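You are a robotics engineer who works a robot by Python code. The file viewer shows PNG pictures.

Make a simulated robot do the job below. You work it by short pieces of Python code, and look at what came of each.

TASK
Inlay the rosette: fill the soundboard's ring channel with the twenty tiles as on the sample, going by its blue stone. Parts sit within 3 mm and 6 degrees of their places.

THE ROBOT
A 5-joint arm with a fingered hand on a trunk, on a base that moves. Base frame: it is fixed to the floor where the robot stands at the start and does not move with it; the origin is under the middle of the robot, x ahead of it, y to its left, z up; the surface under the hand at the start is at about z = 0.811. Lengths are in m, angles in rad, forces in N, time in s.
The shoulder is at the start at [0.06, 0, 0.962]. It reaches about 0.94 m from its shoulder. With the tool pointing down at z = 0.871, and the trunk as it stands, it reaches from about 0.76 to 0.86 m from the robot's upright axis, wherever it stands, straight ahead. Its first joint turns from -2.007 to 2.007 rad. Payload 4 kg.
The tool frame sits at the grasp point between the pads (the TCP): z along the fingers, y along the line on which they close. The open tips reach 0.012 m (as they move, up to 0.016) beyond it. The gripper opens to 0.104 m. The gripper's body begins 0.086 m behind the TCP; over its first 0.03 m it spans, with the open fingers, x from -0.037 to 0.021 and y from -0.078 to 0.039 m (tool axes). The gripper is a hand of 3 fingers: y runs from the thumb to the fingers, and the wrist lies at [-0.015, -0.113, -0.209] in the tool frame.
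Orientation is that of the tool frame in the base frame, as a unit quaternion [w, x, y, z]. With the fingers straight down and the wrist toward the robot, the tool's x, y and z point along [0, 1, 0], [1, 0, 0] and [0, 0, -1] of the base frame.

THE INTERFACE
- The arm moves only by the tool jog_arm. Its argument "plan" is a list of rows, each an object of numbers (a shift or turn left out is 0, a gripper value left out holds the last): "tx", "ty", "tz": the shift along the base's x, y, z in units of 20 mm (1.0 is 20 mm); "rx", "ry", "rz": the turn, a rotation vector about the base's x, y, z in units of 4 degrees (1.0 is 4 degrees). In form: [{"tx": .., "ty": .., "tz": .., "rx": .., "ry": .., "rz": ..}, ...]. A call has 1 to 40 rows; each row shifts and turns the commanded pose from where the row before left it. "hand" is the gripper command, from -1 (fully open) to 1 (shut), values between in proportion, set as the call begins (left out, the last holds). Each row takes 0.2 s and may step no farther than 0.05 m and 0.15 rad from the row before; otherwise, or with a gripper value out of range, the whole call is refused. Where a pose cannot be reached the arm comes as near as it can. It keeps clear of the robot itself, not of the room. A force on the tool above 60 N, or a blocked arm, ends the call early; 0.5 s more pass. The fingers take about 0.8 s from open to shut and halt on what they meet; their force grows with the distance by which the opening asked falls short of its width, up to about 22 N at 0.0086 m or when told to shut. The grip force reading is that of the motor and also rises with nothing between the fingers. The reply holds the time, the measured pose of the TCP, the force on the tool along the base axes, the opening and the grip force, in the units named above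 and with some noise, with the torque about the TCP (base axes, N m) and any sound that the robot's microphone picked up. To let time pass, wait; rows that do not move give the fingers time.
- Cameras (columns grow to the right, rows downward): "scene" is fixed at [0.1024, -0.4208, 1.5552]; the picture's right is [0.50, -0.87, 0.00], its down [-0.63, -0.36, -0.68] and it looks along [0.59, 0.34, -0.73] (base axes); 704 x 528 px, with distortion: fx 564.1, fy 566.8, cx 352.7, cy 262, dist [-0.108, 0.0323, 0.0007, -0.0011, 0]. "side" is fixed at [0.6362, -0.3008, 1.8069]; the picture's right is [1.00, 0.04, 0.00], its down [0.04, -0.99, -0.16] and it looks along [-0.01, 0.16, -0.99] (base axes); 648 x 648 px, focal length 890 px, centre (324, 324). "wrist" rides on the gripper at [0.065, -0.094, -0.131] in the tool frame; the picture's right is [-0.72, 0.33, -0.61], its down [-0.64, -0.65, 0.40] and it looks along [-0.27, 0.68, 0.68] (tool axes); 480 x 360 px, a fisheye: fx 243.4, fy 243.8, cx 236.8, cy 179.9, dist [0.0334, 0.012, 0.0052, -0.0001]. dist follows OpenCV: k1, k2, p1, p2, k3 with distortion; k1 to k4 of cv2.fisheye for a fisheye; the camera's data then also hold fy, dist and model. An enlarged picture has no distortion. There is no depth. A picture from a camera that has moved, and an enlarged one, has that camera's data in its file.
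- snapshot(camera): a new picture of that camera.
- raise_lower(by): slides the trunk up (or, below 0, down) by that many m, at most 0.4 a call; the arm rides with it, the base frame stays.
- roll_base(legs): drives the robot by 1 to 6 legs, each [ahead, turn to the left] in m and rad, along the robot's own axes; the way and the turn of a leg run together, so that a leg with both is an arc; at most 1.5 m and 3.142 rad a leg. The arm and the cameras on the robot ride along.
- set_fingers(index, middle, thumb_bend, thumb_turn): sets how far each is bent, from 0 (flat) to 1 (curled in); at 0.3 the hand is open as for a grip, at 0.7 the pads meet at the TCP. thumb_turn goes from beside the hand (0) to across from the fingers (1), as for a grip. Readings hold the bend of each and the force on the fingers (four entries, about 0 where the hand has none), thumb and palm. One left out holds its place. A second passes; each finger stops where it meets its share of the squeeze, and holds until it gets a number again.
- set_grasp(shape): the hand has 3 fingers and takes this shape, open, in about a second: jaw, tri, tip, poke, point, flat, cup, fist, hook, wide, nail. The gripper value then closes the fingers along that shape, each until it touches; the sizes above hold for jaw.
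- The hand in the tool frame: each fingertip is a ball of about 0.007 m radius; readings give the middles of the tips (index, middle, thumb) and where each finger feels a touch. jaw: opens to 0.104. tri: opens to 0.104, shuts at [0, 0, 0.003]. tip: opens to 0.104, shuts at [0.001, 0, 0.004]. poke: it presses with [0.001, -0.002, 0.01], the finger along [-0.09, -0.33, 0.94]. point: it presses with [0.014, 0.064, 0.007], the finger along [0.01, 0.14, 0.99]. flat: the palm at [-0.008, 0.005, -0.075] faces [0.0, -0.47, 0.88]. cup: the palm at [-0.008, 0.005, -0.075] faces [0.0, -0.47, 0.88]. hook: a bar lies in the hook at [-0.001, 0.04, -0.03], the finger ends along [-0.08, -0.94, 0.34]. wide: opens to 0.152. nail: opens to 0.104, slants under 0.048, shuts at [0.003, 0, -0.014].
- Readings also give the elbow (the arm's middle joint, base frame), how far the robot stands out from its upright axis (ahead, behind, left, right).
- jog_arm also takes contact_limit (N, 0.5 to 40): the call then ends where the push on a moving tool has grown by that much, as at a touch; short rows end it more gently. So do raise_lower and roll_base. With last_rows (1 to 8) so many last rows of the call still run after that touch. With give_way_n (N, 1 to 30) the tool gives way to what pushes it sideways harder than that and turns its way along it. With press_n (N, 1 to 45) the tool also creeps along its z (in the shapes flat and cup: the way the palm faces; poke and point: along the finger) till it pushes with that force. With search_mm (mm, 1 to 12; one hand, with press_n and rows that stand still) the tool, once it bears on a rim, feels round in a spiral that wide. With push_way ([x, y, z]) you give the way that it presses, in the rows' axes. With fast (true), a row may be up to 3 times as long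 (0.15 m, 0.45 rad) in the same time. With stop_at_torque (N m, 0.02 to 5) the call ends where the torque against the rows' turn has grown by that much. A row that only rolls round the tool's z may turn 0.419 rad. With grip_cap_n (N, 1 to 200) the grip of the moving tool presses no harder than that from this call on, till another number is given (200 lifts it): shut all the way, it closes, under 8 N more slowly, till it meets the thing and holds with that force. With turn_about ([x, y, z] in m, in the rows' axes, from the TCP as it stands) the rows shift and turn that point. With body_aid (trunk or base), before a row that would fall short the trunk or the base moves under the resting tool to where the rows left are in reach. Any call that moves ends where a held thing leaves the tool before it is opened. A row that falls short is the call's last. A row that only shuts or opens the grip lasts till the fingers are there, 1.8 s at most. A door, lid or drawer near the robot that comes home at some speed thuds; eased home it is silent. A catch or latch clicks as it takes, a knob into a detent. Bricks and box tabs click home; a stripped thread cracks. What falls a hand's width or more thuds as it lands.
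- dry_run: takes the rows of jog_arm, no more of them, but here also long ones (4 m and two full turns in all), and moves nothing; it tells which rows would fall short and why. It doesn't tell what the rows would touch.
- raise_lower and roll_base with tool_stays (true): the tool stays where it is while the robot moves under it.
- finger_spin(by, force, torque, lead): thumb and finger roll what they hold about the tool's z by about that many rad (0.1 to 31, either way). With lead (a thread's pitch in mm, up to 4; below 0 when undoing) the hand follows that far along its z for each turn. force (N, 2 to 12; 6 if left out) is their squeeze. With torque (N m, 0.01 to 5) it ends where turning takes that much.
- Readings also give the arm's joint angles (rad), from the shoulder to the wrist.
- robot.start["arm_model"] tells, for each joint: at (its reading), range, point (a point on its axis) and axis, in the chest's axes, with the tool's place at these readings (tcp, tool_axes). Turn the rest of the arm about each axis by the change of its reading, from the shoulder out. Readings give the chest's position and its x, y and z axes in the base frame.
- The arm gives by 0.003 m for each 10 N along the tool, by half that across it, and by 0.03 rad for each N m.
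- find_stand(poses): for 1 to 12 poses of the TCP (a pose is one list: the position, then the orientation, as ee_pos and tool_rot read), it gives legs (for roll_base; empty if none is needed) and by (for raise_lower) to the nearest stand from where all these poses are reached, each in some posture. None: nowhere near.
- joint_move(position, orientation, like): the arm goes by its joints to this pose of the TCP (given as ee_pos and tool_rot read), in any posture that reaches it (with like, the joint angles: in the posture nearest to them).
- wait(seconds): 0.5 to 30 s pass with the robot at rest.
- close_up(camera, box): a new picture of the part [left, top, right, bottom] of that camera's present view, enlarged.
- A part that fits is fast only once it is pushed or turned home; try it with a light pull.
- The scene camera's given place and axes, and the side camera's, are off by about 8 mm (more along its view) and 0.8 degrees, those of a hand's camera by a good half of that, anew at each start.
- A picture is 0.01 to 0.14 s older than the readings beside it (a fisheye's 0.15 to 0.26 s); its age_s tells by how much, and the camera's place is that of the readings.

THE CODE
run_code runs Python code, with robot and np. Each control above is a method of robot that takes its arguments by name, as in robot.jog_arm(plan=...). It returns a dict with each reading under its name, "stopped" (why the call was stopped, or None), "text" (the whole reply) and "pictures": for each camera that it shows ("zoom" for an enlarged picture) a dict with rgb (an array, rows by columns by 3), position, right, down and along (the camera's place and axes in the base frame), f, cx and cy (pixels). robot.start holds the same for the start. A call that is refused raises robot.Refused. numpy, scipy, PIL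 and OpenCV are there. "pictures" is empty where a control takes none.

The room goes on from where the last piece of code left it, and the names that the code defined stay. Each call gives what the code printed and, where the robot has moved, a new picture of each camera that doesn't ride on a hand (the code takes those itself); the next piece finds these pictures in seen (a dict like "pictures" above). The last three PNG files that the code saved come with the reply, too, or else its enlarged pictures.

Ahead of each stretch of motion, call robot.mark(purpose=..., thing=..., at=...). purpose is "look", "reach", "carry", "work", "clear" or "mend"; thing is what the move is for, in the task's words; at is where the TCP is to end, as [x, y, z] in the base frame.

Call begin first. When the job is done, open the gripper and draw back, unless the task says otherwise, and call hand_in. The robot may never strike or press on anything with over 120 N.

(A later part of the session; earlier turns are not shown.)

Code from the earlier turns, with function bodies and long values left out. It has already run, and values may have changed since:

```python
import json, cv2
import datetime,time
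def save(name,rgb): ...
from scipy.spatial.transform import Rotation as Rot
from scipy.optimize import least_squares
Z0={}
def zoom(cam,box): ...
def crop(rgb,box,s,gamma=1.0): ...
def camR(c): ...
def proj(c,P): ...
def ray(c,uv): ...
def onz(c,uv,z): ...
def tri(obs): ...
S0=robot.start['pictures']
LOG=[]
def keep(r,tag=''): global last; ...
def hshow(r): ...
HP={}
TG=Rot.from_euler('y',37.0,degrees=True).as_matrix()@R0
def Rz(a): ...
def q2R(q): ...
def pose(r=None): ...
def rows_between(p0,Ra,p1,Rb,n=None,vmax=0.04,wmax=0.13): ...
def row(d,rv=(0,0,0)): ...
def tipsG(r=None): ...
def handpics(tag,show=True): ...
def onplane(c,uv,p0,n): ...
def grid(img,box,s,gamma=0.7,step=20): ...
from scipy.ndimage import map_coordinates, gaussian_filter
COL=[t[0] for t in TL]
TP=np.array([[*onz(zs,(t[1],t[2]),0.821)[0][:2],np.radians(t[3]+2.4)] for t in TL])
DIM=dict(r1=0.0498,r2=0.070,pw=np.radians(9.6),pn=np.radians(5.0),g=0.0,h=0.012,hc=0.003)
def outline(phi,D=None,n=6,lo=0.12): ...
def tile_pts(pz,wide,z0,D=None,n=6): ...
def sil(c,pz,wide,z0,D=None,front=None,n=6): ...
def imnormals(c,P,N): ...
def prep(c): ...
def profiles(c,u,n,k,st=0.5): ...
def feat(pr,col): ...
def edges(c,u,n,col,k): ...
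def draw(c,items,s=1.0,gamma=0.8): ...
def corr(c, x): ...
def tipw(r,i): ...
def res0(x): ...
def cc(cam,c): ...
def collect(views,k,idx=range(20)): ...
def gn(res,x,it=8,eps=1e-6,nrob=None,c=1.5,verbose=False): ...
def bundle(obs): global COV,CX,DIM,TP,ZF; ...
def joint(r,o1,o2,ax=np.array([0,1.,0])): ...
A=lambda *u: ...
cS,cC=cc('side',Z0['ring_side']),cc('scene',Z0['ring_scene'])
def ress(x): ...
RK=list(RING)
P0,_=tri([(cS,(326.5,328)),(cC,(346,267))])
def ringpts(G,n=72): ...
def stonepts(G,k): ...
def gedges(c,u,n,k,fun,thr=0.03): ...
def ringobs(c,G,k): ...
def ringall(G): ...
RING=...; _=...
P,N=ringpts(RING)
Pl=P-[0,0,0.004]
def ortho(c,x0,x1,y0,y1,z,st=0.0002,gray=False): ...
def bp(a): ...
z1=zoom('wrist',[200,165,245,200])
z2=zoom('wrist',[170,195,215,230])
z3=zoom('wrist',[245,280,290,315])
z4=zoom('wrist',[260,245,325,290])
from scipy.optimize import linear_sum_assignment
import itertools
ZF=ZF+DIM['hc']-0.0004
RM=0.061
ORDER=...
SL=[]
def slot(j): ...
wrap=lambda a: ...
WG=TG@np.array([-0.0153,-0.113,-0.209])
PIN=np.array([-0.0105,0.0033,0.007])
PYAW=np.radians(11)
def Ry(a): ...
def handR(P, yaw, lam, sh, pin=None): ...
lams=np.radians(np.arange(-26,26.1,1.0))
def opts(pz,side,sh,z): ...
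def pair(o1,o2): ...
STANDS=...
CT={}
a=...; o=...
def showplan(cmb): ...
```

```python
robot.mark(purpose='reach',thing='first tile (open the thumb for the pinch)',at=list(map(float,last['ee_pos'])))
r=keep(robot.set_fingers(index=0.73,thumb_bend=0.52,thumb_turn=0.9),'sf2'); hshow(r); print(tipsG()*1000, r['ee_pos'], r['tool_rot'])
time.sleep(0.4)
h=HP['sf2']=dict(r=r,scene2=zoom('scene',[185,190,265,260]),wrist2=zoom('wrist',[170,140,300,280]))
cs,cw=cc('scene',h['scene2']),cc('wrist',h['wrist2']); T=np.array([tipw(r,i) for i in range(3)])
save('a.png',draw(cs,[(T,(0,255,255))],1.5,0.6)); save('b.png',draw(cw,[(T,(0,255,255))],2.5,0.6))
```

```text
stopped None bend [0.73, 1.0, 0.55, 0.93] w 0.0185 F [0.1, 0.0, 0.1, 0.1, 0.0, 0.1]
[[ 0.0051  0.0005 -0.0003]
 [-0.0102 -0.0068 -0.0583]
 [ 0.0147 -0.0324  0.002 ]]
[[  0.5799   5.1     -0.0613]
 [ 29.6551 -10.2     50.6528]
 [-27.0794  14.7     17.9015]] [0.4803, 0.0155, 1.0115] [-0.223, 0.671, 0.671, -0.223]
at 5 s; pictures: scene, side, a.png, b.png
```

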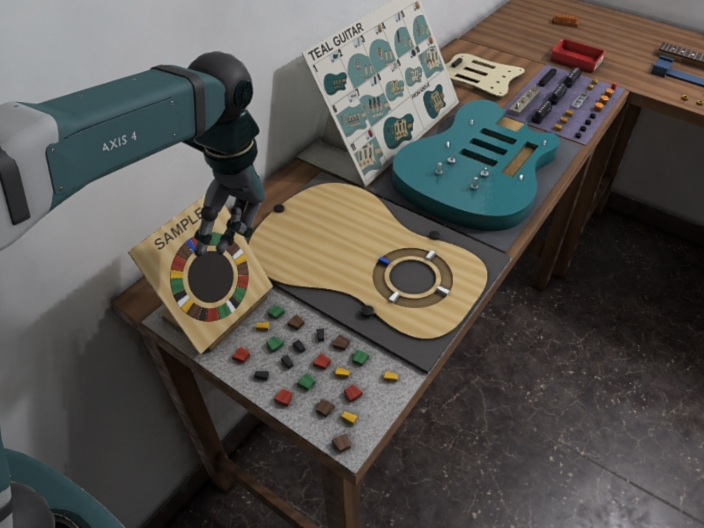

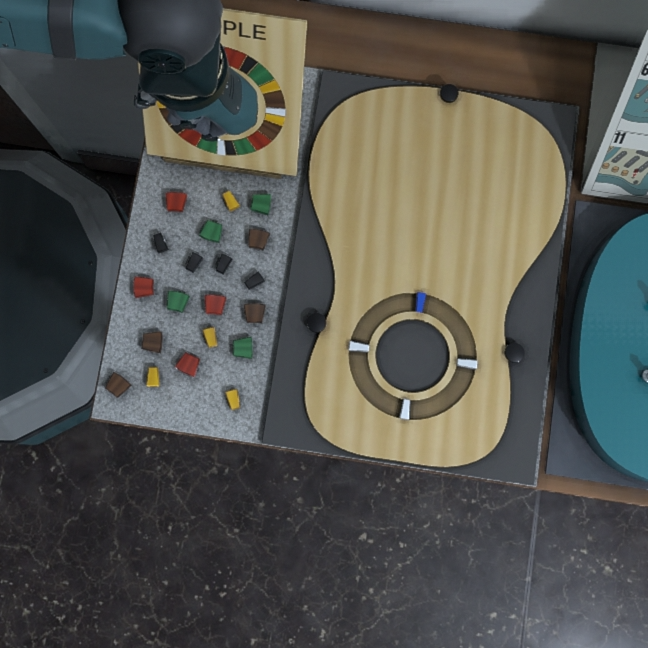

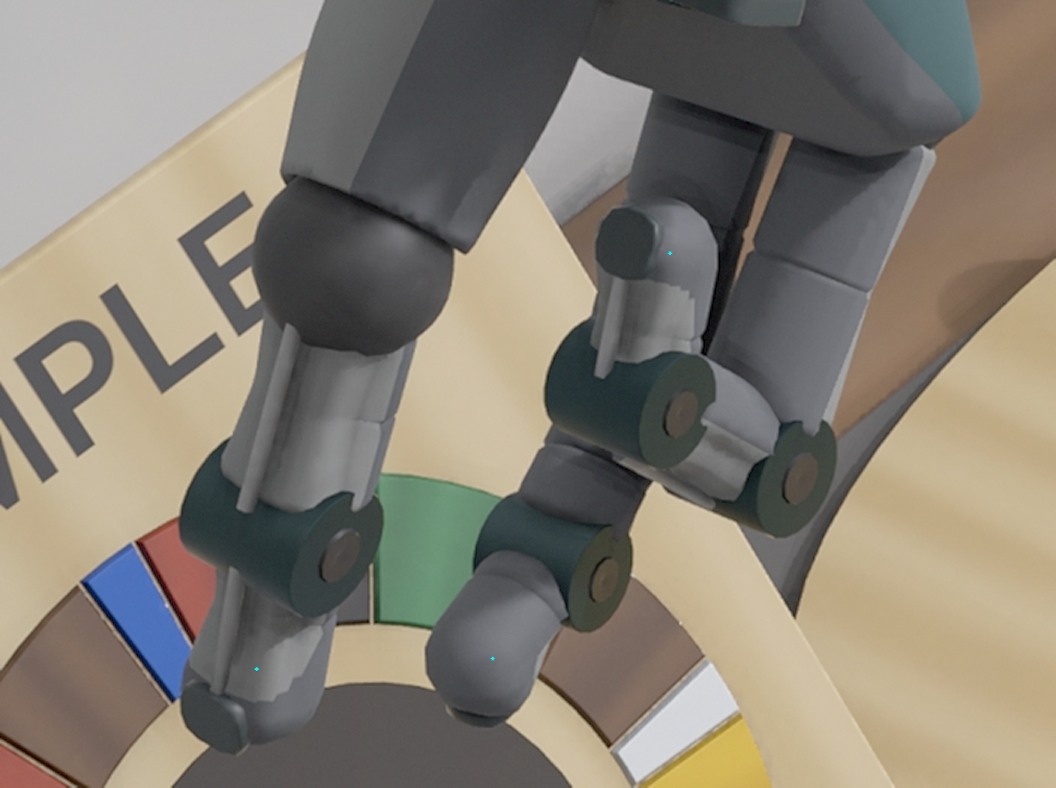

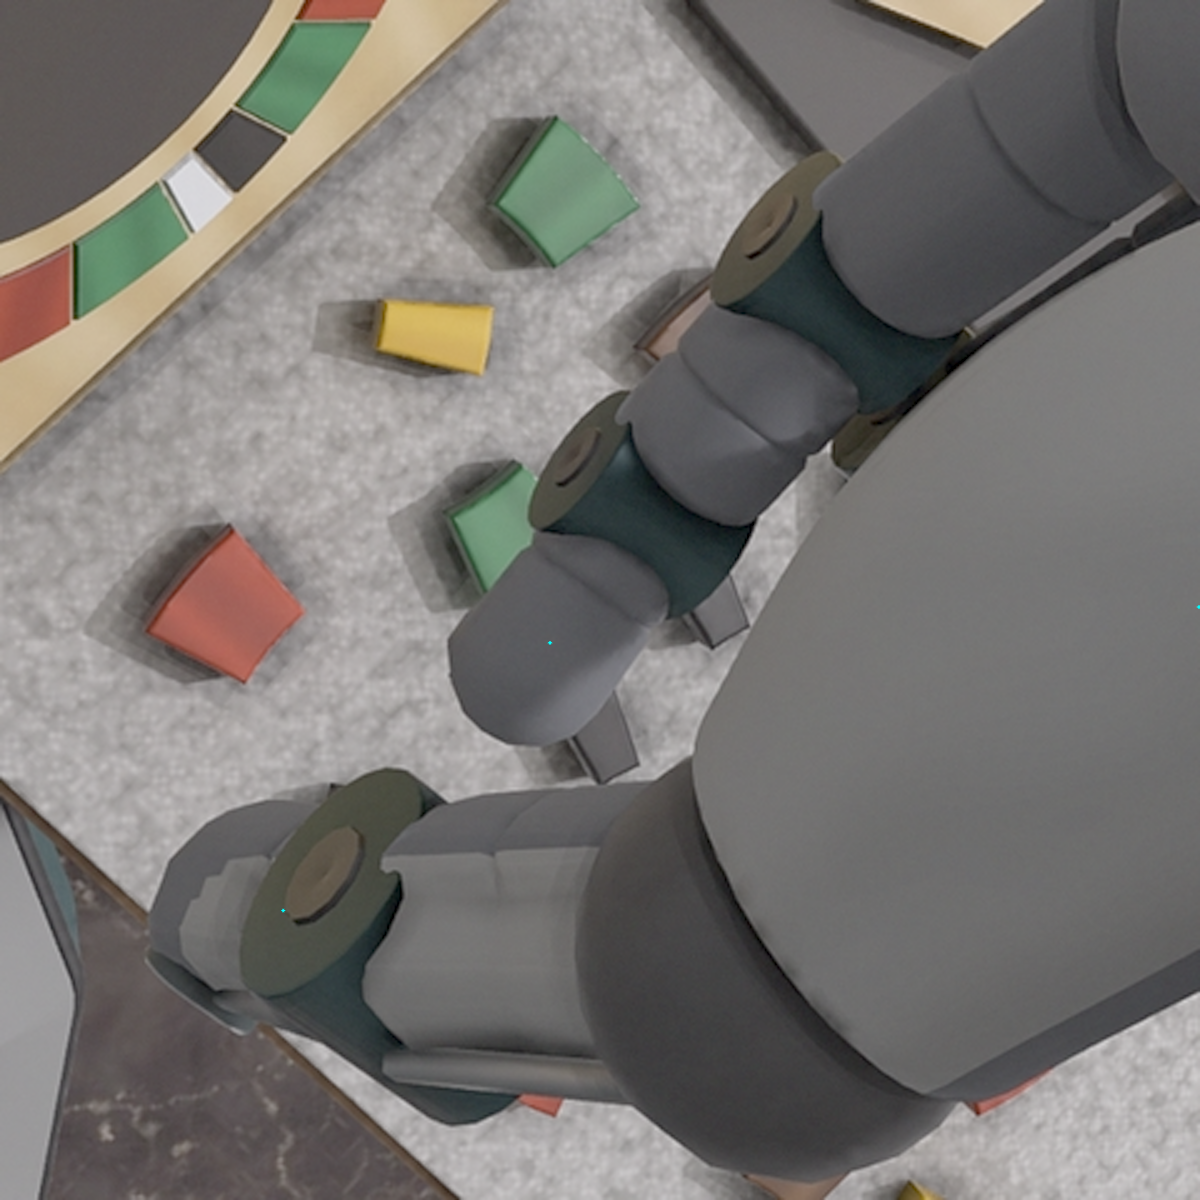

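```python
h=HP['sf2']
print('idx DIP',joint(h['r'],(cs,A(604,579)/1.5),(cw,A(574,457)/2.5)))
print('th IP',joint(h['r'],(cs,A(340,555)/1.5),(cw,A(322,875)/2.5)))
r=keep(robot.set_fingers(thumb_bend=0.72,thumb_turn=0.78),'sf3'); hshow(r); print(tipsG()*1000, r['ee_pos'], r['tool_rot'])
time.sleep(0.4)
h=HP['sf3']=dict(r=r,scene2=zoom('scene',[185,190,265,260]),wrist2=zoom('wrist',[160,130,300,270]))
cs,cw=cc('scene',h['scene2']),cc('wrist',h['wrist2']); T=np.array([tipw(r,i) for i in range(3)])
save('a.png',draw(cs,[(T,(0,255,255))],1.2,0.6)); save('b.png',draw(cw,[(T,(0,255,255))],2,0.6))
```

```text
idx DIP [13.5979  6.1933  6.5169  9.7721]
th IP [-20.1378  11.6433  36.4451   8.7709]
stopped None bend [0.73, 1.0, 0.72, 0.85] w 0.0075 F [0.0, 0.0, 0.0, 0.1, 0.0, 0.1]
[[ 0.0051  0.0005 -0.0003]
 [-0.0102 -0.0068 -0.0583]
 [ 0.0271 -0.0061  0.0002]]
[[  0.5799   5.1     -0.0613]
 [ 29.6551 -10.2     50.6528]
 [ -4.992   27.1      3.5113]] [0.4803, 0.0155, 1.0115] [-0.223, 0.671, 0.671, -0.223]
at 6 s; pictures: scene, side, a.png, b.png
```

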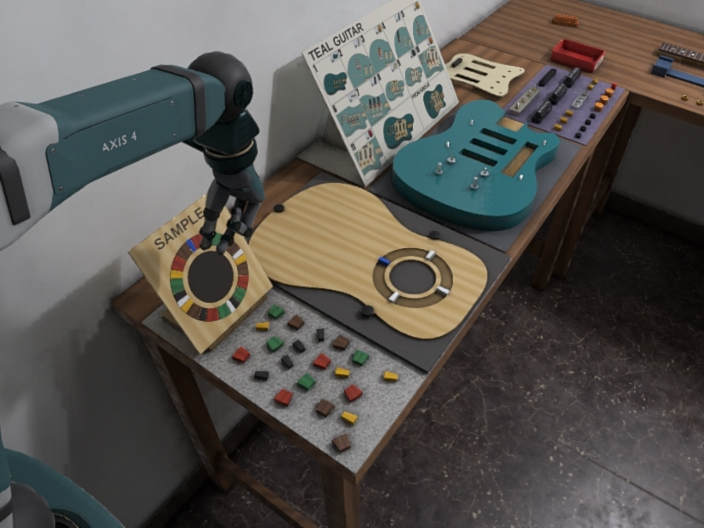

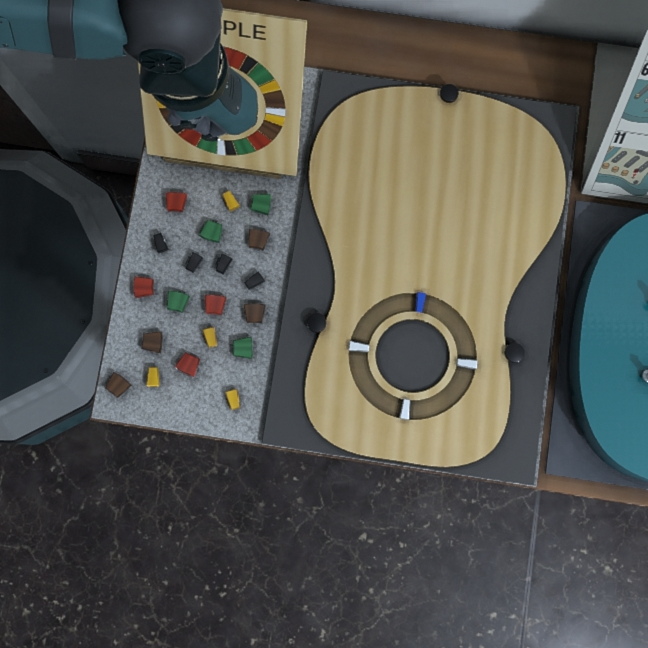

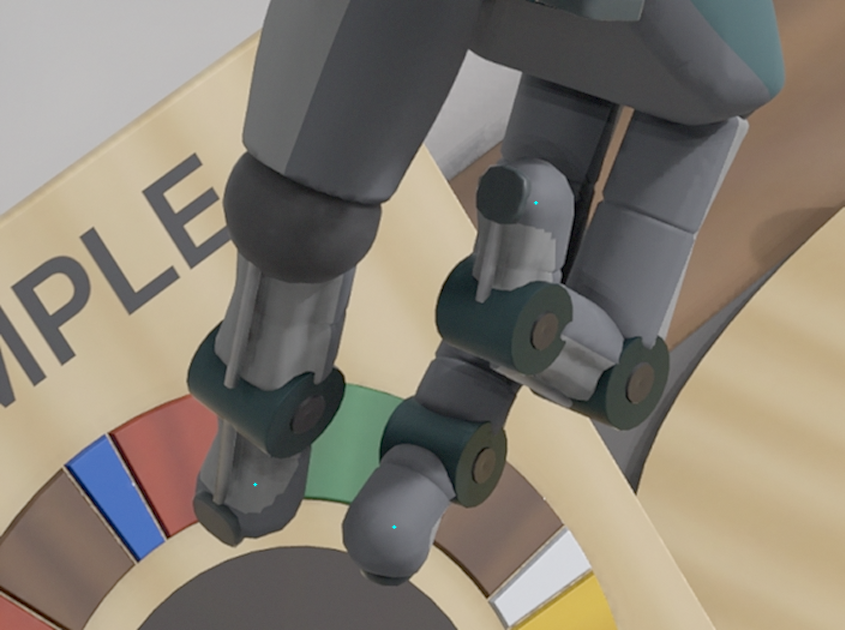

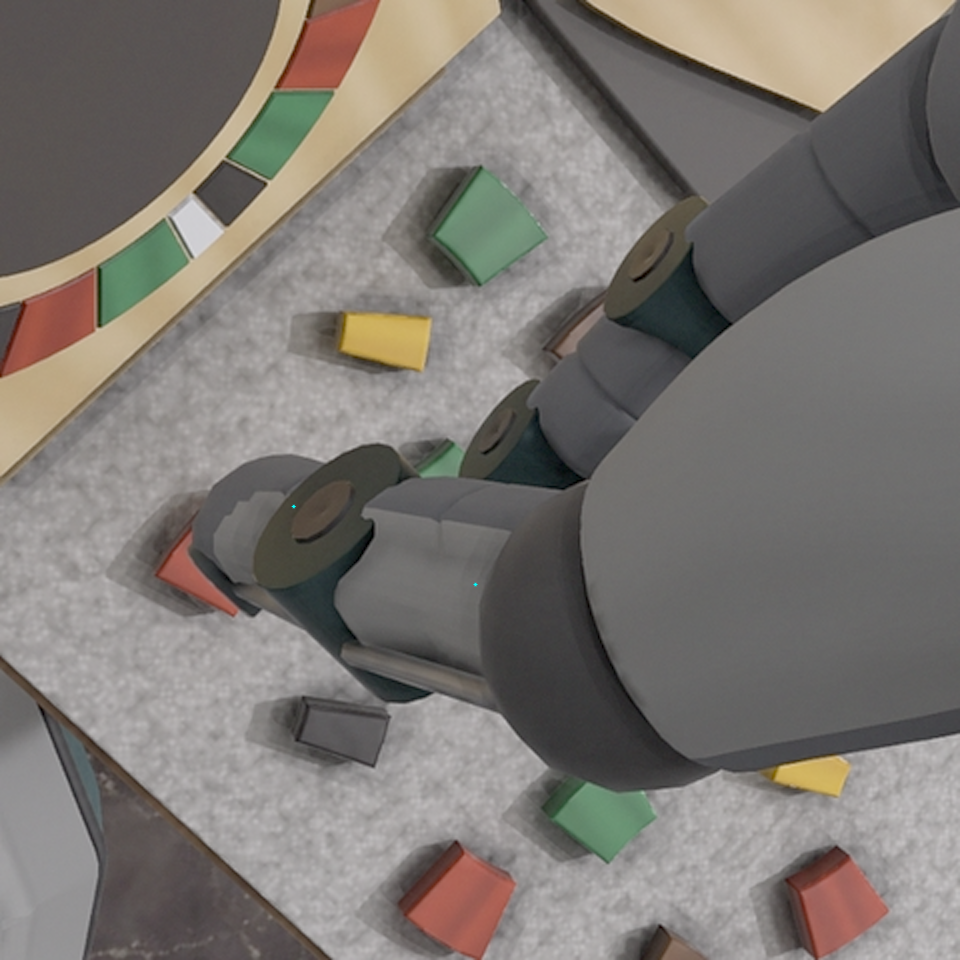

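```python
r=keep(robot.set_fingers(index=0.742,thumb_bend=0.71,thumb_turn=0.63),'sf4'); hshow(r); print(tipsG()*1000, r['ee_pos'], r['tool_rot'])
time.sleep(0.4)
h=HP['sf4']=dict(r=r,scene2=zoom('scene',[185,185,265,255]),wrist2=zoom('wrist',[150,125,290,265]))
cs,cw=cc('scene',h['scene2']),cc('wrist',h['wrist2']); T=np.array([tipw(r,i) for i in range(3)])
save('a.png',draw(cs,[(T,(0,255,255))],1.5,0.6)); save('b.png',draw(cw,[(T,(0,255,255))],2,0.6))
```

```text
stopped None bend [0.74, 1.0, 0.72, 0.73] w 0.0209 F [0.1, 0.1, 0.0, 0.0, 0.0, 0.1]
[[ 0.0047 -0.0017 -0.0021]
 [-0.0102 -0.0068 -0.0583]
 [ 0.0403 -0.0077 -0.0034]]
[[ -0.0939   4.7      2.7002]
 [ 29.6551 -10.2     50.6528]
 [ -4.1033  40.3      7.3493]] [0.4803, 0.0155, 1.0115] [-0.223, 0.671, 0.671, -0.223]
at 7 s; pictures: scene, side, a.png, b.png
```

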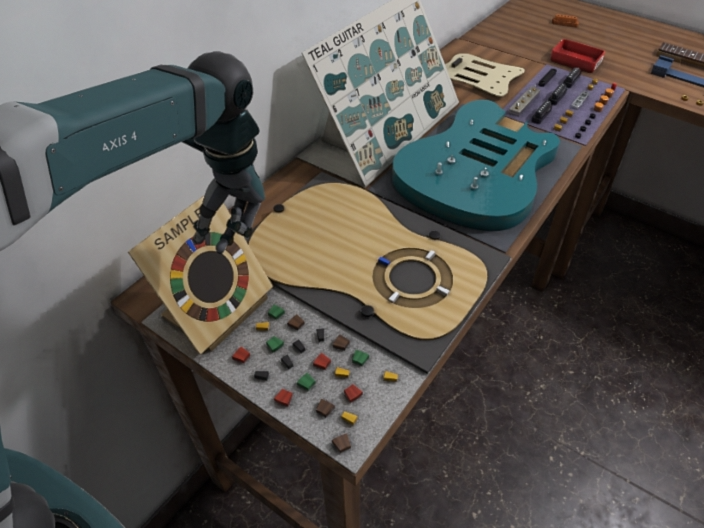

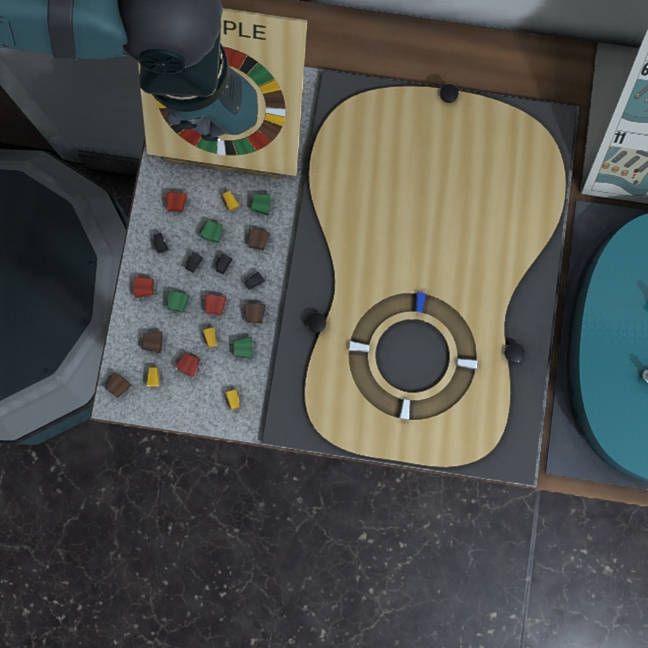

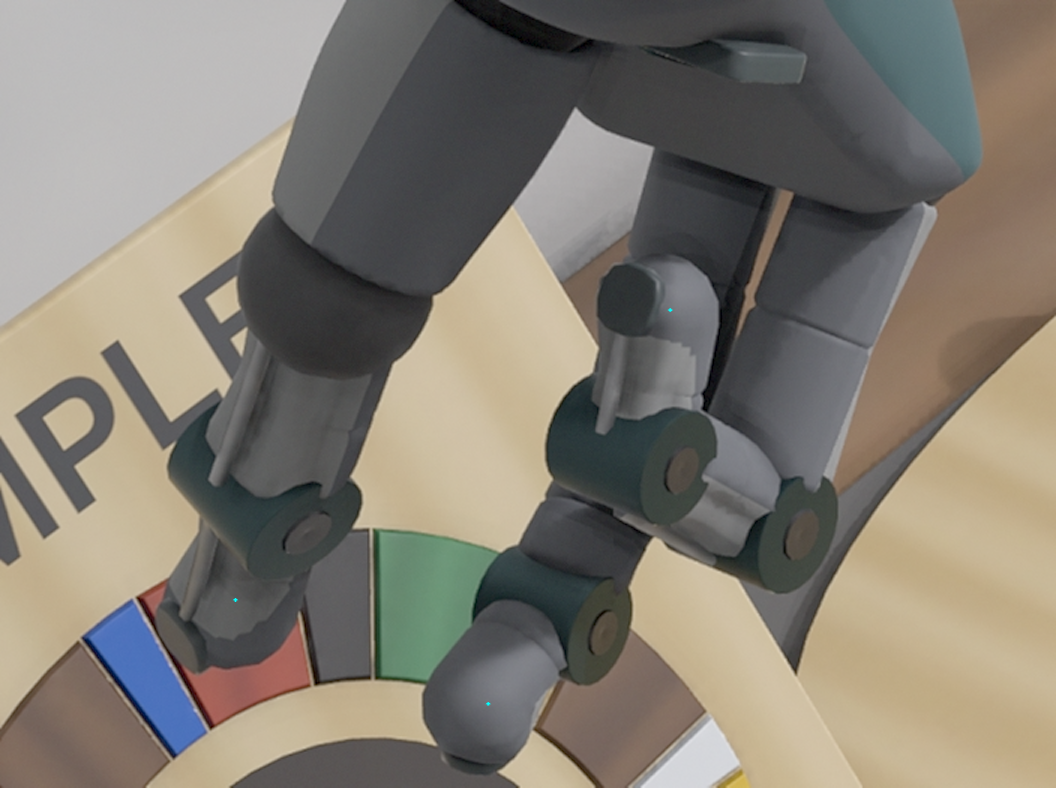

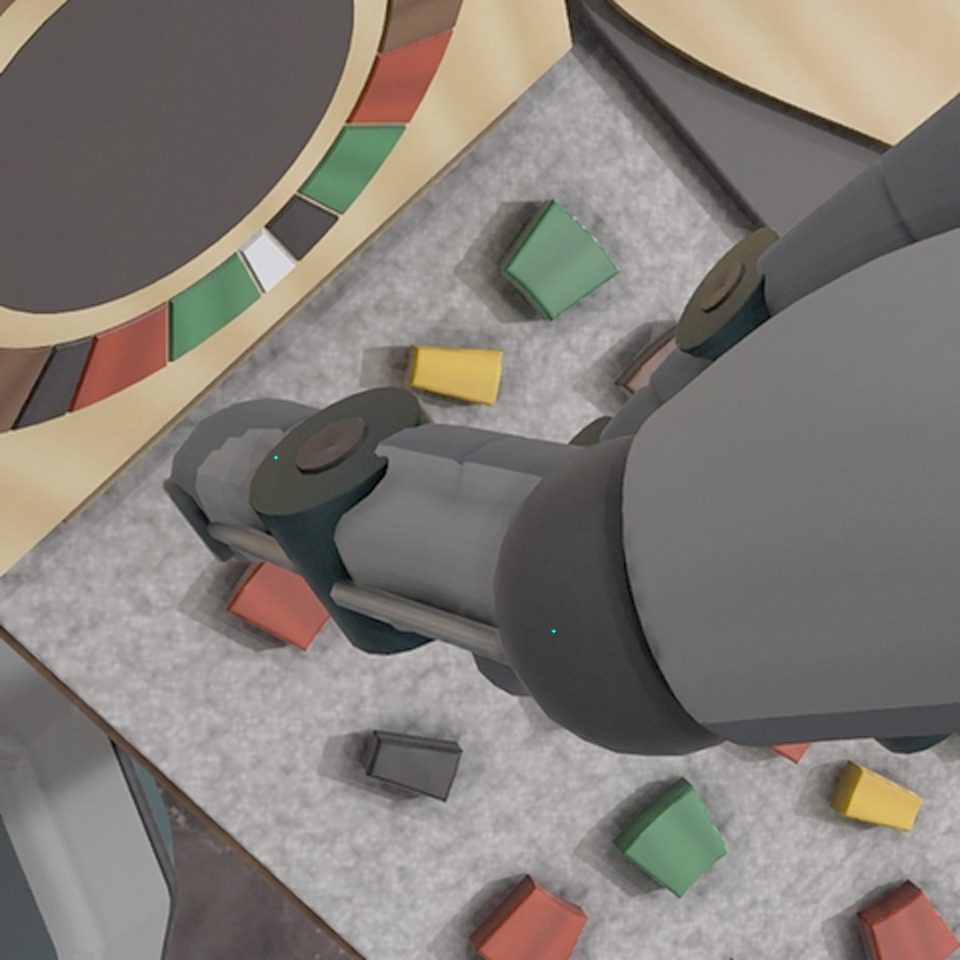

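```python
r=keep(robot.set_fingers(index=1.0,middle=0.738,thumb_bend=0.715,thumb_turn=0.76),'sf5'); hshow(r); print(tipsG()*1000, r['ee_pos'], r['tool_rot'])
time.sleep(0.4)
h=HP['sf5']=dict(r=r,scene2=zoom('scene',[190,190,270,260]),wrist2=zoom('wrist',[165,135,305,275]))
cs,cw=cc('scene',h['scene2']),cc('wrist',h['wrist2']); T=np.array([tipw(r,i) for i in range(3)])
mid=(T[1]+T[2])/2; yw=np.arctan2(*(T[1]-T[2])[[1,0]]); gh=tile_pts(np.array([*mid[:2],yw]),True,mid[2]-0.009)[0]
save('a.png',draw(cs,[(T,(0,255,255)),(gh,(255,0,0))],1.5,0.6)); save('b.png',draw(cw,[(T,(0,255,255)),(gh,(255,0,0))],2,0.6))
```

```text
stopped None bend [0.83, 0.86, 0.76, 0.86] w 0.0187 F [0.1, 0.0, 0.1, 0.0, 0.0, 0.1]
[[ 0.0039 -0.0166 -0.0197]
 [-0.0095 -0.0064 -0.0336]
 [ 0.0304 -0.0084  0.0004]]
[[-1.4016  3.9    25.7232]
 [15.1097 -9.5    30.6858]
 [-6.9493 30.4     4.7358]] [0.4803, 0.0155, 1.0115] [-0.223, 0.671, 0.671, -0.223]
at 9 s; pictures: scene, side, a.png, b.png
```

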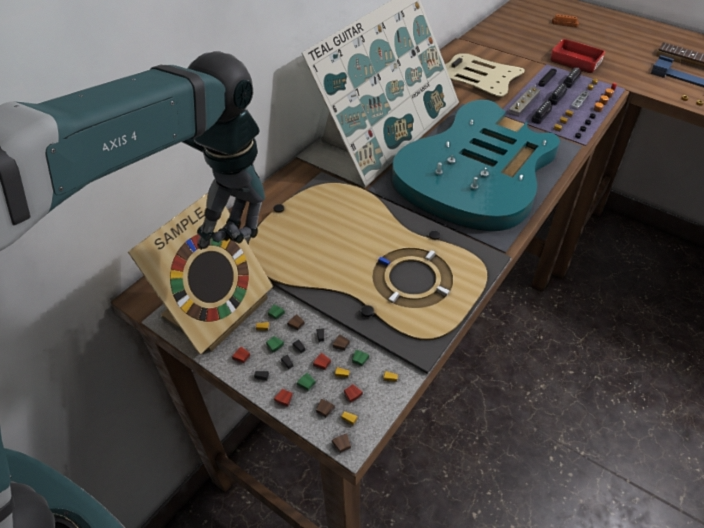

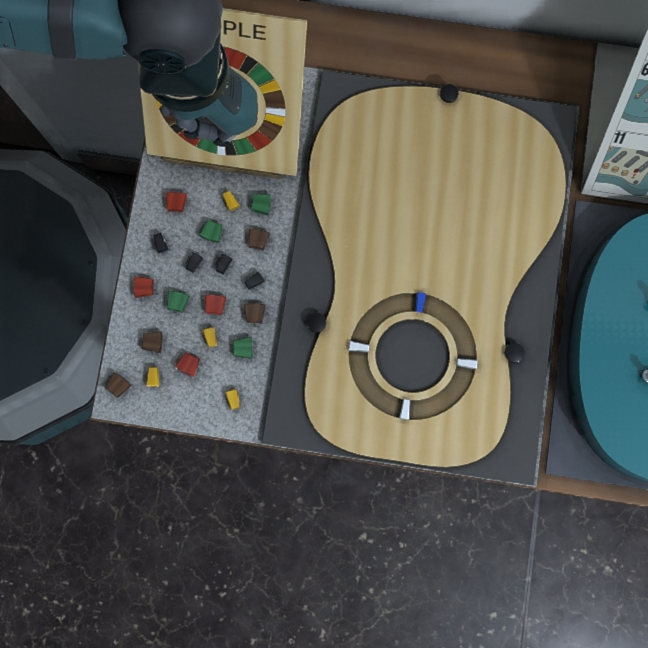

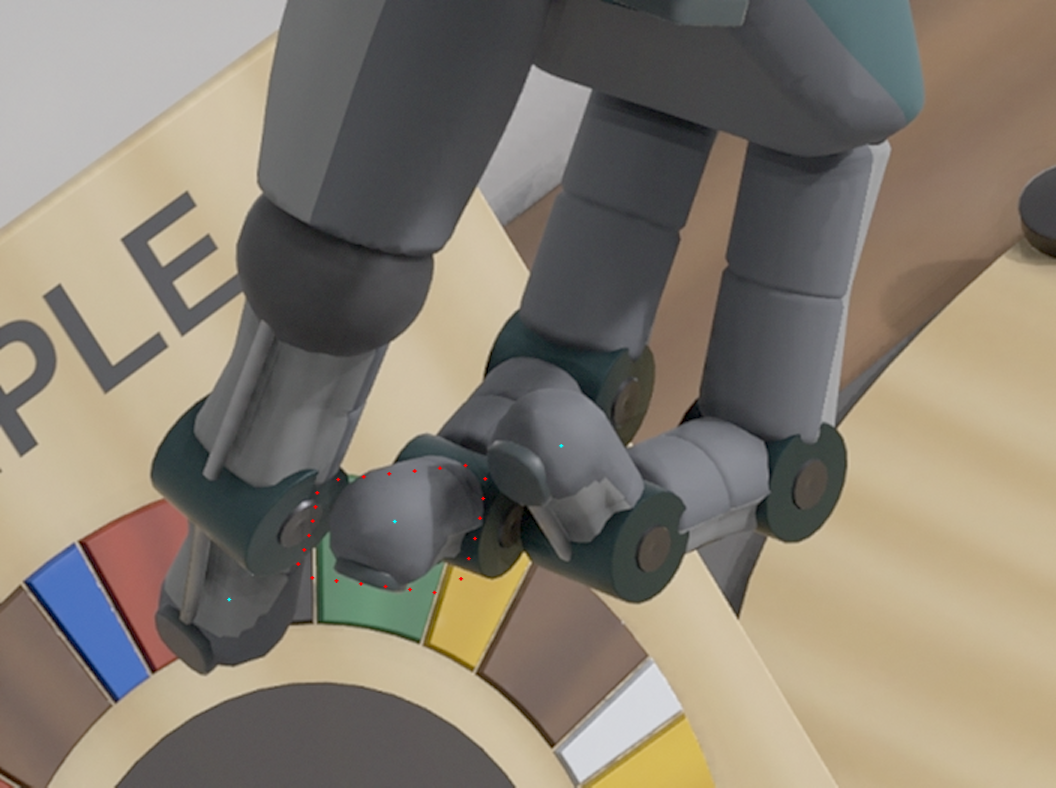

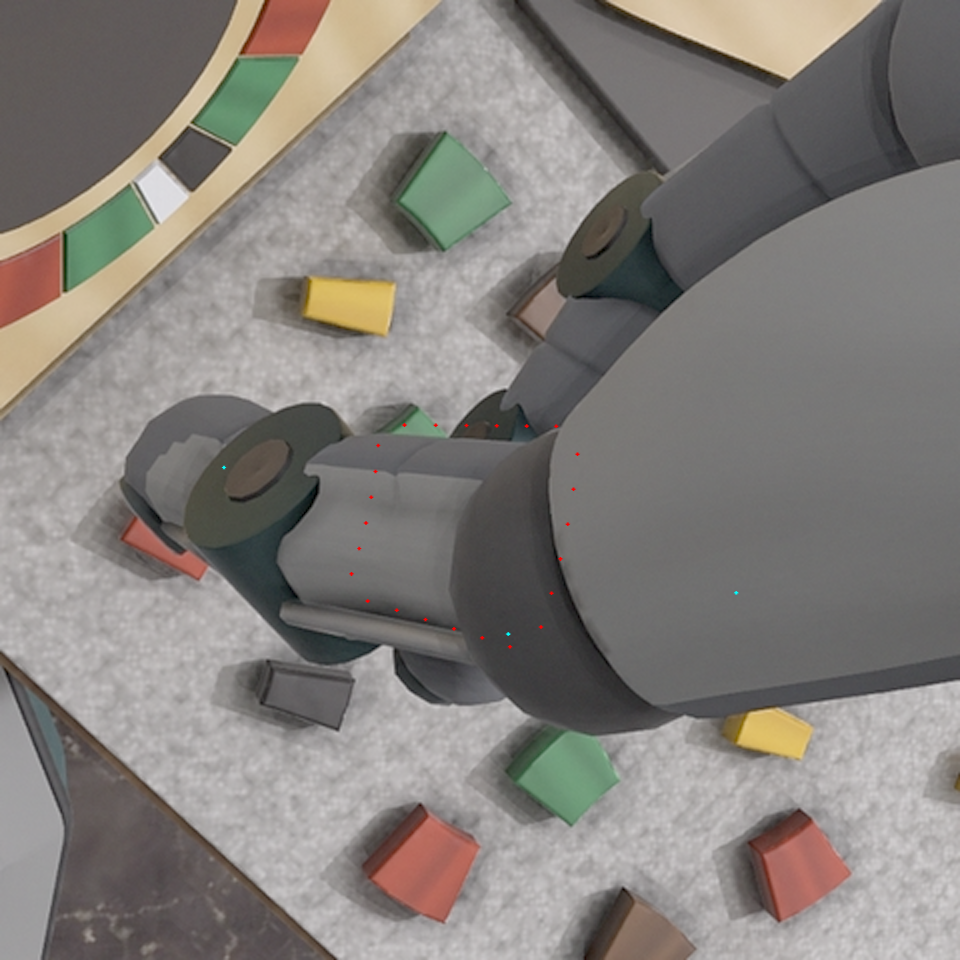

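```python
robot.mark(purpose='mend',thing='first tile (free the two fingers, shape the pinch)',at=list(map(float,last['ee_pos'])))
r=keep(robot.set_fingers(index=0.55,middle=0.5,thumb_bend=0.7,thumb_turn=0.6),'sf6'); hshow(r); print(tipsG()*1000)
if r['bend'][1]<0.56:
    r=keep(robot.set_fingers(index=1.0,middle=0.738),'sf7'); hshow(r); print(tipsG()*1000)
time.sleep(0.4)
h=HP['sf7']=dict(r=r,scene2=zoom('scene',[190,190,270,260]),wrist2=zoom('wrist',[165,135,305,275]))
cs,cw=cc('scene',h['scene2']),cc('wrist',h['wrist2']); T=np.array([tipw(r,i) for i in range(3)])
save('a.png',draw(cs,[(T,(0,255,255))],1.5,0.6))
```

```text
stopped None bend [0.58, 0.64, 0.71, 0.79] w 0.0292 F [0.0, 0.1, 0.1, 0.0, 0.1, 0.0]
[[ 0.0058  0.024   0.003 ]
 [-0.0096  0.0218 -0.0049]
 [ 0.0344 -0.0102  0.0001]]
[[ 17.3618   5.8    -16.8395]
 [ 20.3591  -9.6     -9.2063]
 [ -8.2063  34.4      6.0586]]
at 10 s; pictures: scene, side, a.png
```

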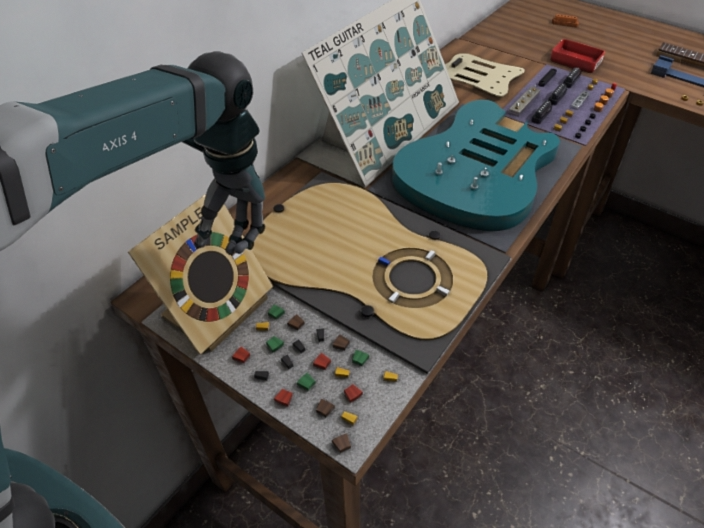

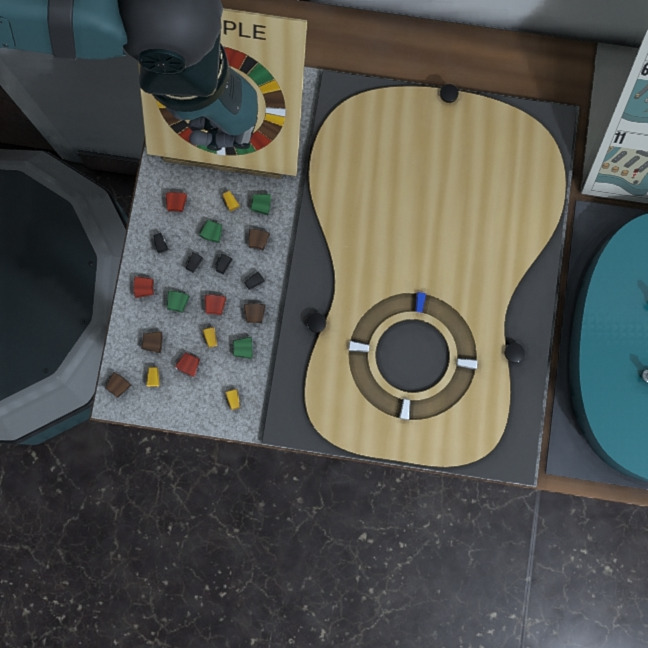

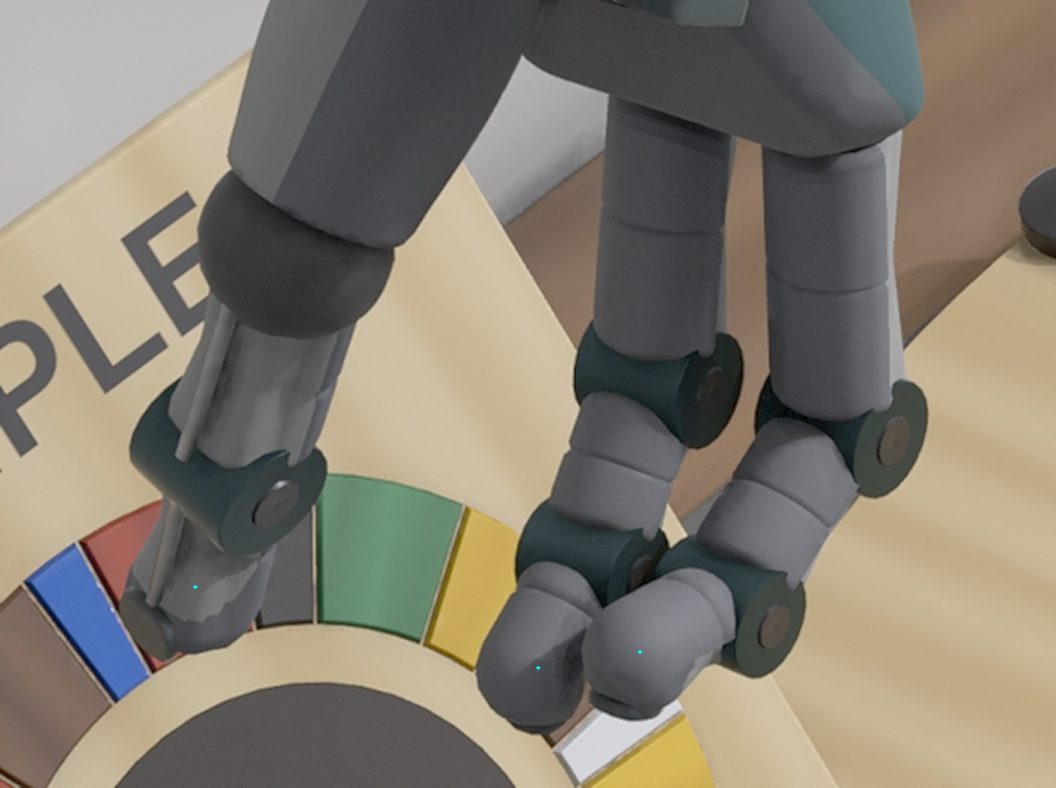

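```python
print(last['text'])
print(robot.dry_run(plan=[row([0,0,0])])['text'])
print(np.array([tipw(last,i) for i in range(3)]))
for t,r_ in LOG: print(t,r_['clock'],r_['bend'],r_['finger_force'])
z=zoom('scene',[190,190,270,260]); save('a.png',draw(cc('scene',z),[(T,(0,255,255))],1,0.6))
```

```text
clock: 9.9
ee_pos: [0.4803, 0.0155, 1.0115]
tool_rot: [-0.223, 0.671, 0.671, -0.223]
wrist_force: [0.8, 1.1, 0.1]
mean force: [-0.23, 0.07, 0.19]
wrist_torque: [-0.03, -0.02, 0.0]
grip_width: 0.0292
finger_force: 0.1
shape: fingers
bend: [0.58, 0.64, 0.71, 0.79]
finger forces: [0.0, 0.1, 0.1, 0.0, 0.1, 0.0]
fingertips: [[0.0058, 0.024, 0.003], [-0.0096, 0.0218, -0.0049], [0.0344, -0.0102, 0.0001]]
joint angles: [0.0, 0.19, 0.0, 1.604, 0.0, 1.346, -0.002]
elbow: [0.1643, 0.001, 1.2897]
trunk travel left (down, up): [-0.475, 0.515]
robot x, y, heading: [-0.0005, 0.0005, -0.001]
stands out: [0.566, 0.286, 0.326, 0.326]
chest position: [-0.0001, -0.0009, 0.9613]
chest axes: [[1.0, 0.0, 0.0], [0.0, 1.0, -0.0001], [0.0, 0.0001, 1.0]]
every row is in reach
fingertips at the last pose, as now bent (base frame): [[0.497, 0.021, 0.993], [0.5, 0.005, 1.001], [0.472, 0.049, 1.016]]
[[0.4977 0.0213 0.9947]
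 [0.5007 0.0059 1.0024]
 [0.4721 0.0499 1.0175]]
start 0.0 [0.3, 0.3, 0.3, 0.97] 0.0
nail 0.9 [0.31, 0.9, 0.3, 0.97] 0.1
nail55 2.8 [0.72, 0.94, 0.5, 1.0] 0.0
sf1 4.1 [0.74, 1.0, 0.44, 0.99] 0.0
sf2 5.0 [0.73, 1.0, 0.55, 0.93] 0.1
sf3 6.0 [0.73, 1.0, 0.72, 0.85] 0.1
sf4 7.3 [0.74, 1.0, 0.72, 0.73] 0.0
sf5 8.6 [0.83, 0.86, 0.76, 0.86] 0.0
sf6 9.9 [0.58, 0.64, 0.71, 0.79] 0.1
at 10 s; pictures: scene, side, a.png
```

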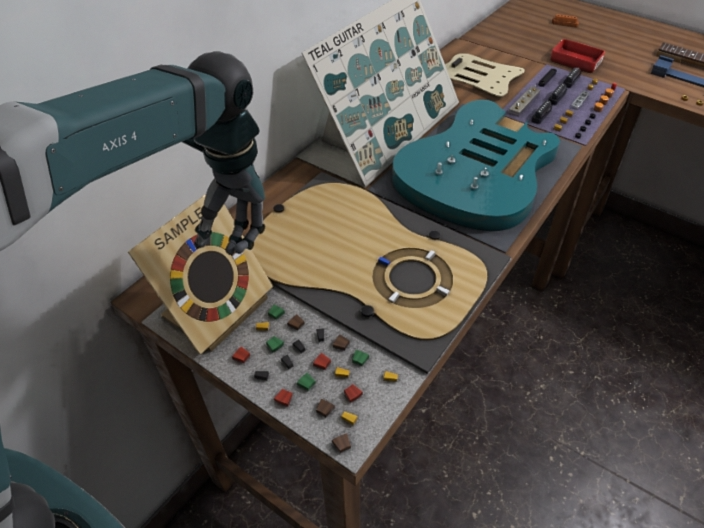

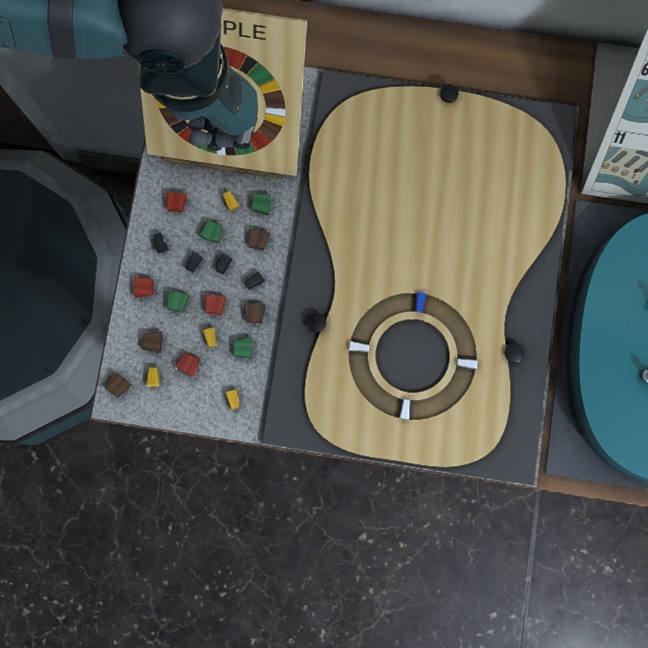

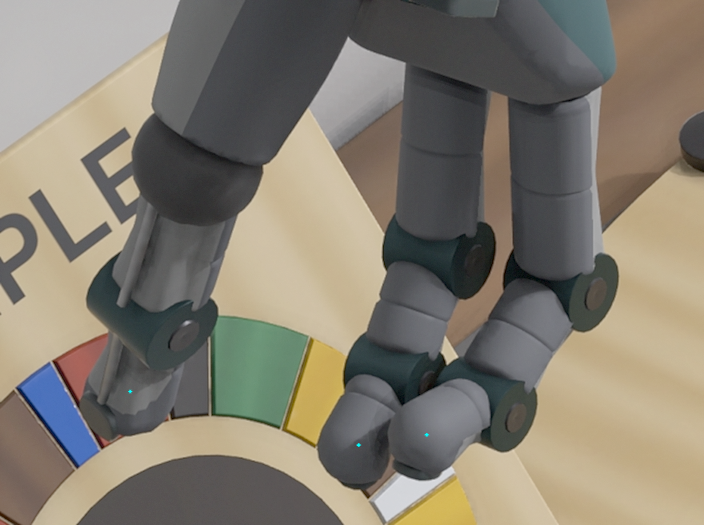

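```python
robot.mark(purpose='reach',thing='first tile (shape the pinch)',at=list(map(float,last['ee_pos'])))
r=keep(robot.set_fingers(index=1.0),'sf7'); hshow(r); print(tipsG()*1000)
if r['bend'][0]>0.75:
    r=keep(robot.set_fingers(index=1.0,middle=0.738),'sf8'); hshow(r); print(tipsG()*1000)
time.sleep(0.3)
h=HP['sf8']=dict(r=r,scene2=zoom('scene',[190,190,270,260]),wrist2=zoom('wrist',[165,135,305,275]))
cs,cw=cc('scene',h['scene2']),cc('wrist',h['wrist2']); T=np.array([tipw(r,i) for i in range(3)])
save('a.png',draw(cs,[(T,(0,255,255))],1.5,0.6))
```

```text
stopped None bend [0.81, 0.5, 0.7, 0.65] w 0.0316 F [0.0, 0.0, 0.0, 0.1, 0.0, 0.0]
[[ 0.0036 -0.0145 -0.0162]
 [-0.0112  0.0326  0.0029]
 [ 0.0493 -0.0093 -0.0063]]
[[ -1.8308   3.6     21.6642]
 [ 24.2903 -11.2    -21.9352]
 [ -3.6359  49.3     10.6283]]
stopped None bend [0.89, 0.73, 0.7, 0.65] w 0.0394 F [0.0, 0.1, 0.0, 0.0, 0.1, 0.0]
[[ 0.0041 -0.0181 -0.0347]
 [-0.0102  0.0016 -0.0015]
 [ 0.0493 -0.0093 -0.0063]]
[[  6.4277   4.1     38.6055]
 [  2.1805 -10.2      0.235 ]
 [ -3.6359  49.3     10.6283]]
at 12 s; pictures: scene, side, a.png
```

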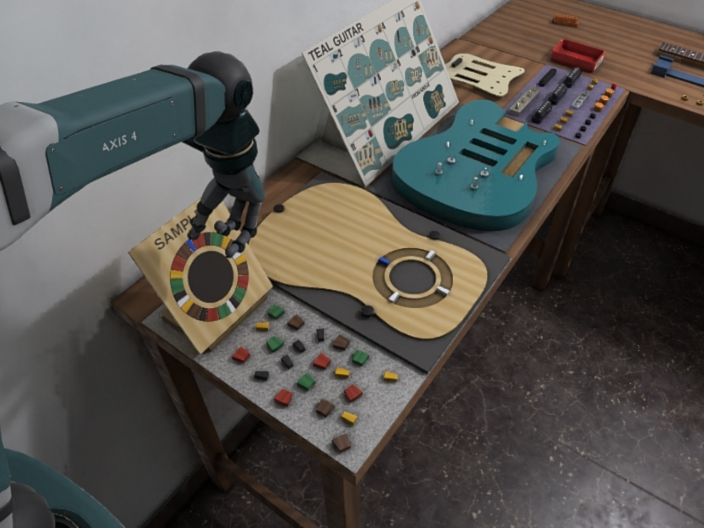

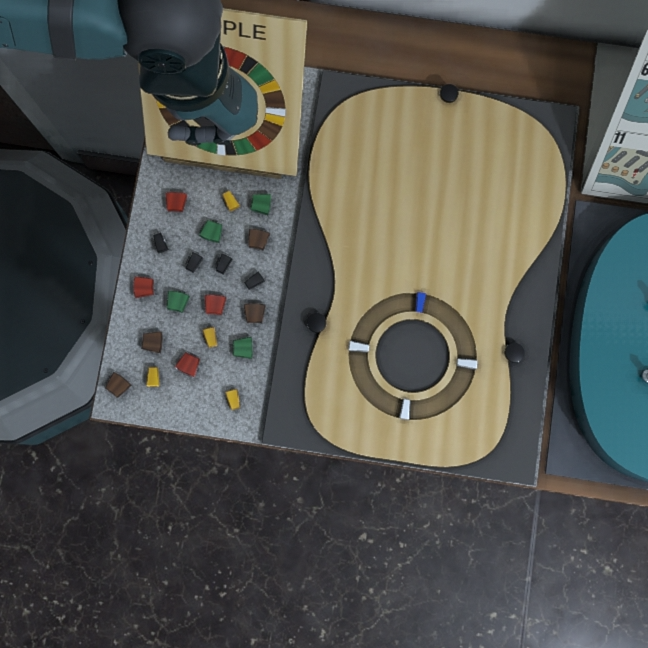

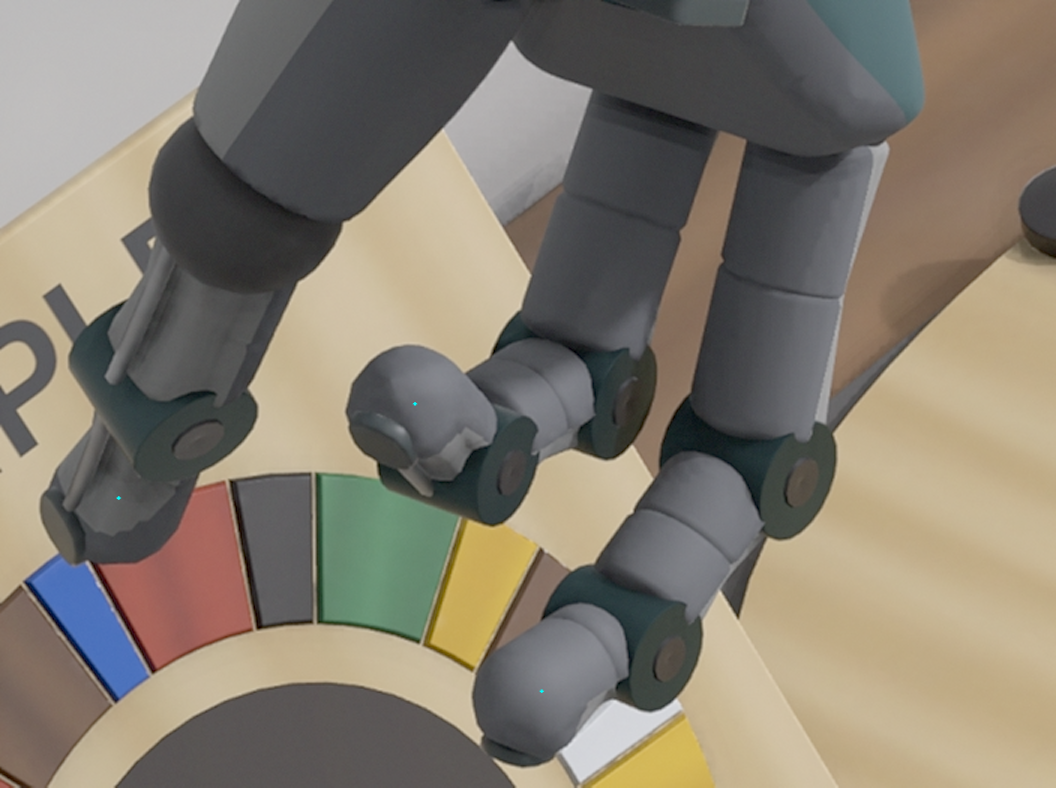

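```python
sd=cc('side',S0['side']); TC=onz(sd,[(93,419),(262,443),(534,486),(648,508),(120,283)],0.802); print(TC)
e=(TC[3]-TC[0])[:2]; e/=np.linalg.norm(e); n_=np.array([-e[1],e[0]]); print(np.degrees(np.arctan2(e[1],e[0])))
def tdist(p):
    q=np.c_[(p-TC[0,:2])@e,(p-TC[0,:2])@n_]; return np.linalg.norm(np.minimum(q,0),axis=1)
def path(legs,x=0,y=0,th=0):
    o=[]
    for d,a in legs:
        for k in range(20): th+=a/40; x+=d/20*np.cos(th); y+=d/20*np.sin(th); th+=a/40; o.append((x,y,th))
    return np.array(o)
def resp(x):
    P=path([(0,x[0]),(x[1],x[2]),(x[3],x[4])]); 
    return np.r_[100*(P[-1,:2]-[0.54,-0.67]),1.0*(P[-1,2]-1.1),30*np.maximum(0.395-tdist(P[:,:2]),0),0.7*(x[0]+1.7)]
s=least_squares(resp,[-1.9,0.9,1.6,0.3,1.2]); x=s.x; legs=[[0,round(x[0],3)],[round(x[1],3),round(x[2],3)],[round(x[3],3),round(x[4],3)]]; legs=[[float(a),float(b)] for a,b in legs]
P=path(legs); print(legs,P[-1],tdist(P[:,:2])[::4])
h=HP['sf8']; p,R=pose(h['r']); RG=R@TG.T
for name,uv,ss in [('mid DIP',(668,660),(-.020,-.021)),('mid PIP',(802,482),(-.021,-.023)),('idx PIP',(628,398),(-.001,-.003)),('idx DIP',(513,472),(-.003,-.004))]:
    for s_ in ss: print(name,(onplane(cs,A(*uv)/1.5,p+RG@[0,s_,0],RG[:,1])-p)@RG*1000)
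```

```text
[[ 0.3711 -0.2557  0.802 ]
 [ 0.5632 -0.2744  0.802 ]
 [ 0.8687 -0.3089  0.802 ]
 [ 0.9952 -0.3276  0.802 ]
 [ 0.3891 -0.098   0.802 ]]
-6.572743482640569
[[0.0, -1.7], [0.538, 0.14], [0.803, 2.66]] [ 0.5395 -0.6704  1.1   ] [0.398  0.398  0.398  0.398  0.398  0.3983 0.3976 0.395  0.411  0.45   0.5127 0.5754 0.5975 0.5774 0.4945]
mid DIP [ 14.6902 -20.      -0.7201]
mid DIP [ 13.7094 -21.       0.6305]
mid PIP [ 42.9193 -21.       6.5903]
mid PIP [ 40.8145 -23.       9.2622]
idx PIP [36.1917 -1.     17.5106]
idx PIP [34.2166 -3.     20.0067]
idx DIP [12.697  -3.     25.2464]
idx DIP [11.7599 -4.     26.4821]
at 12 s; pictures: none, as the robot has not moved
```

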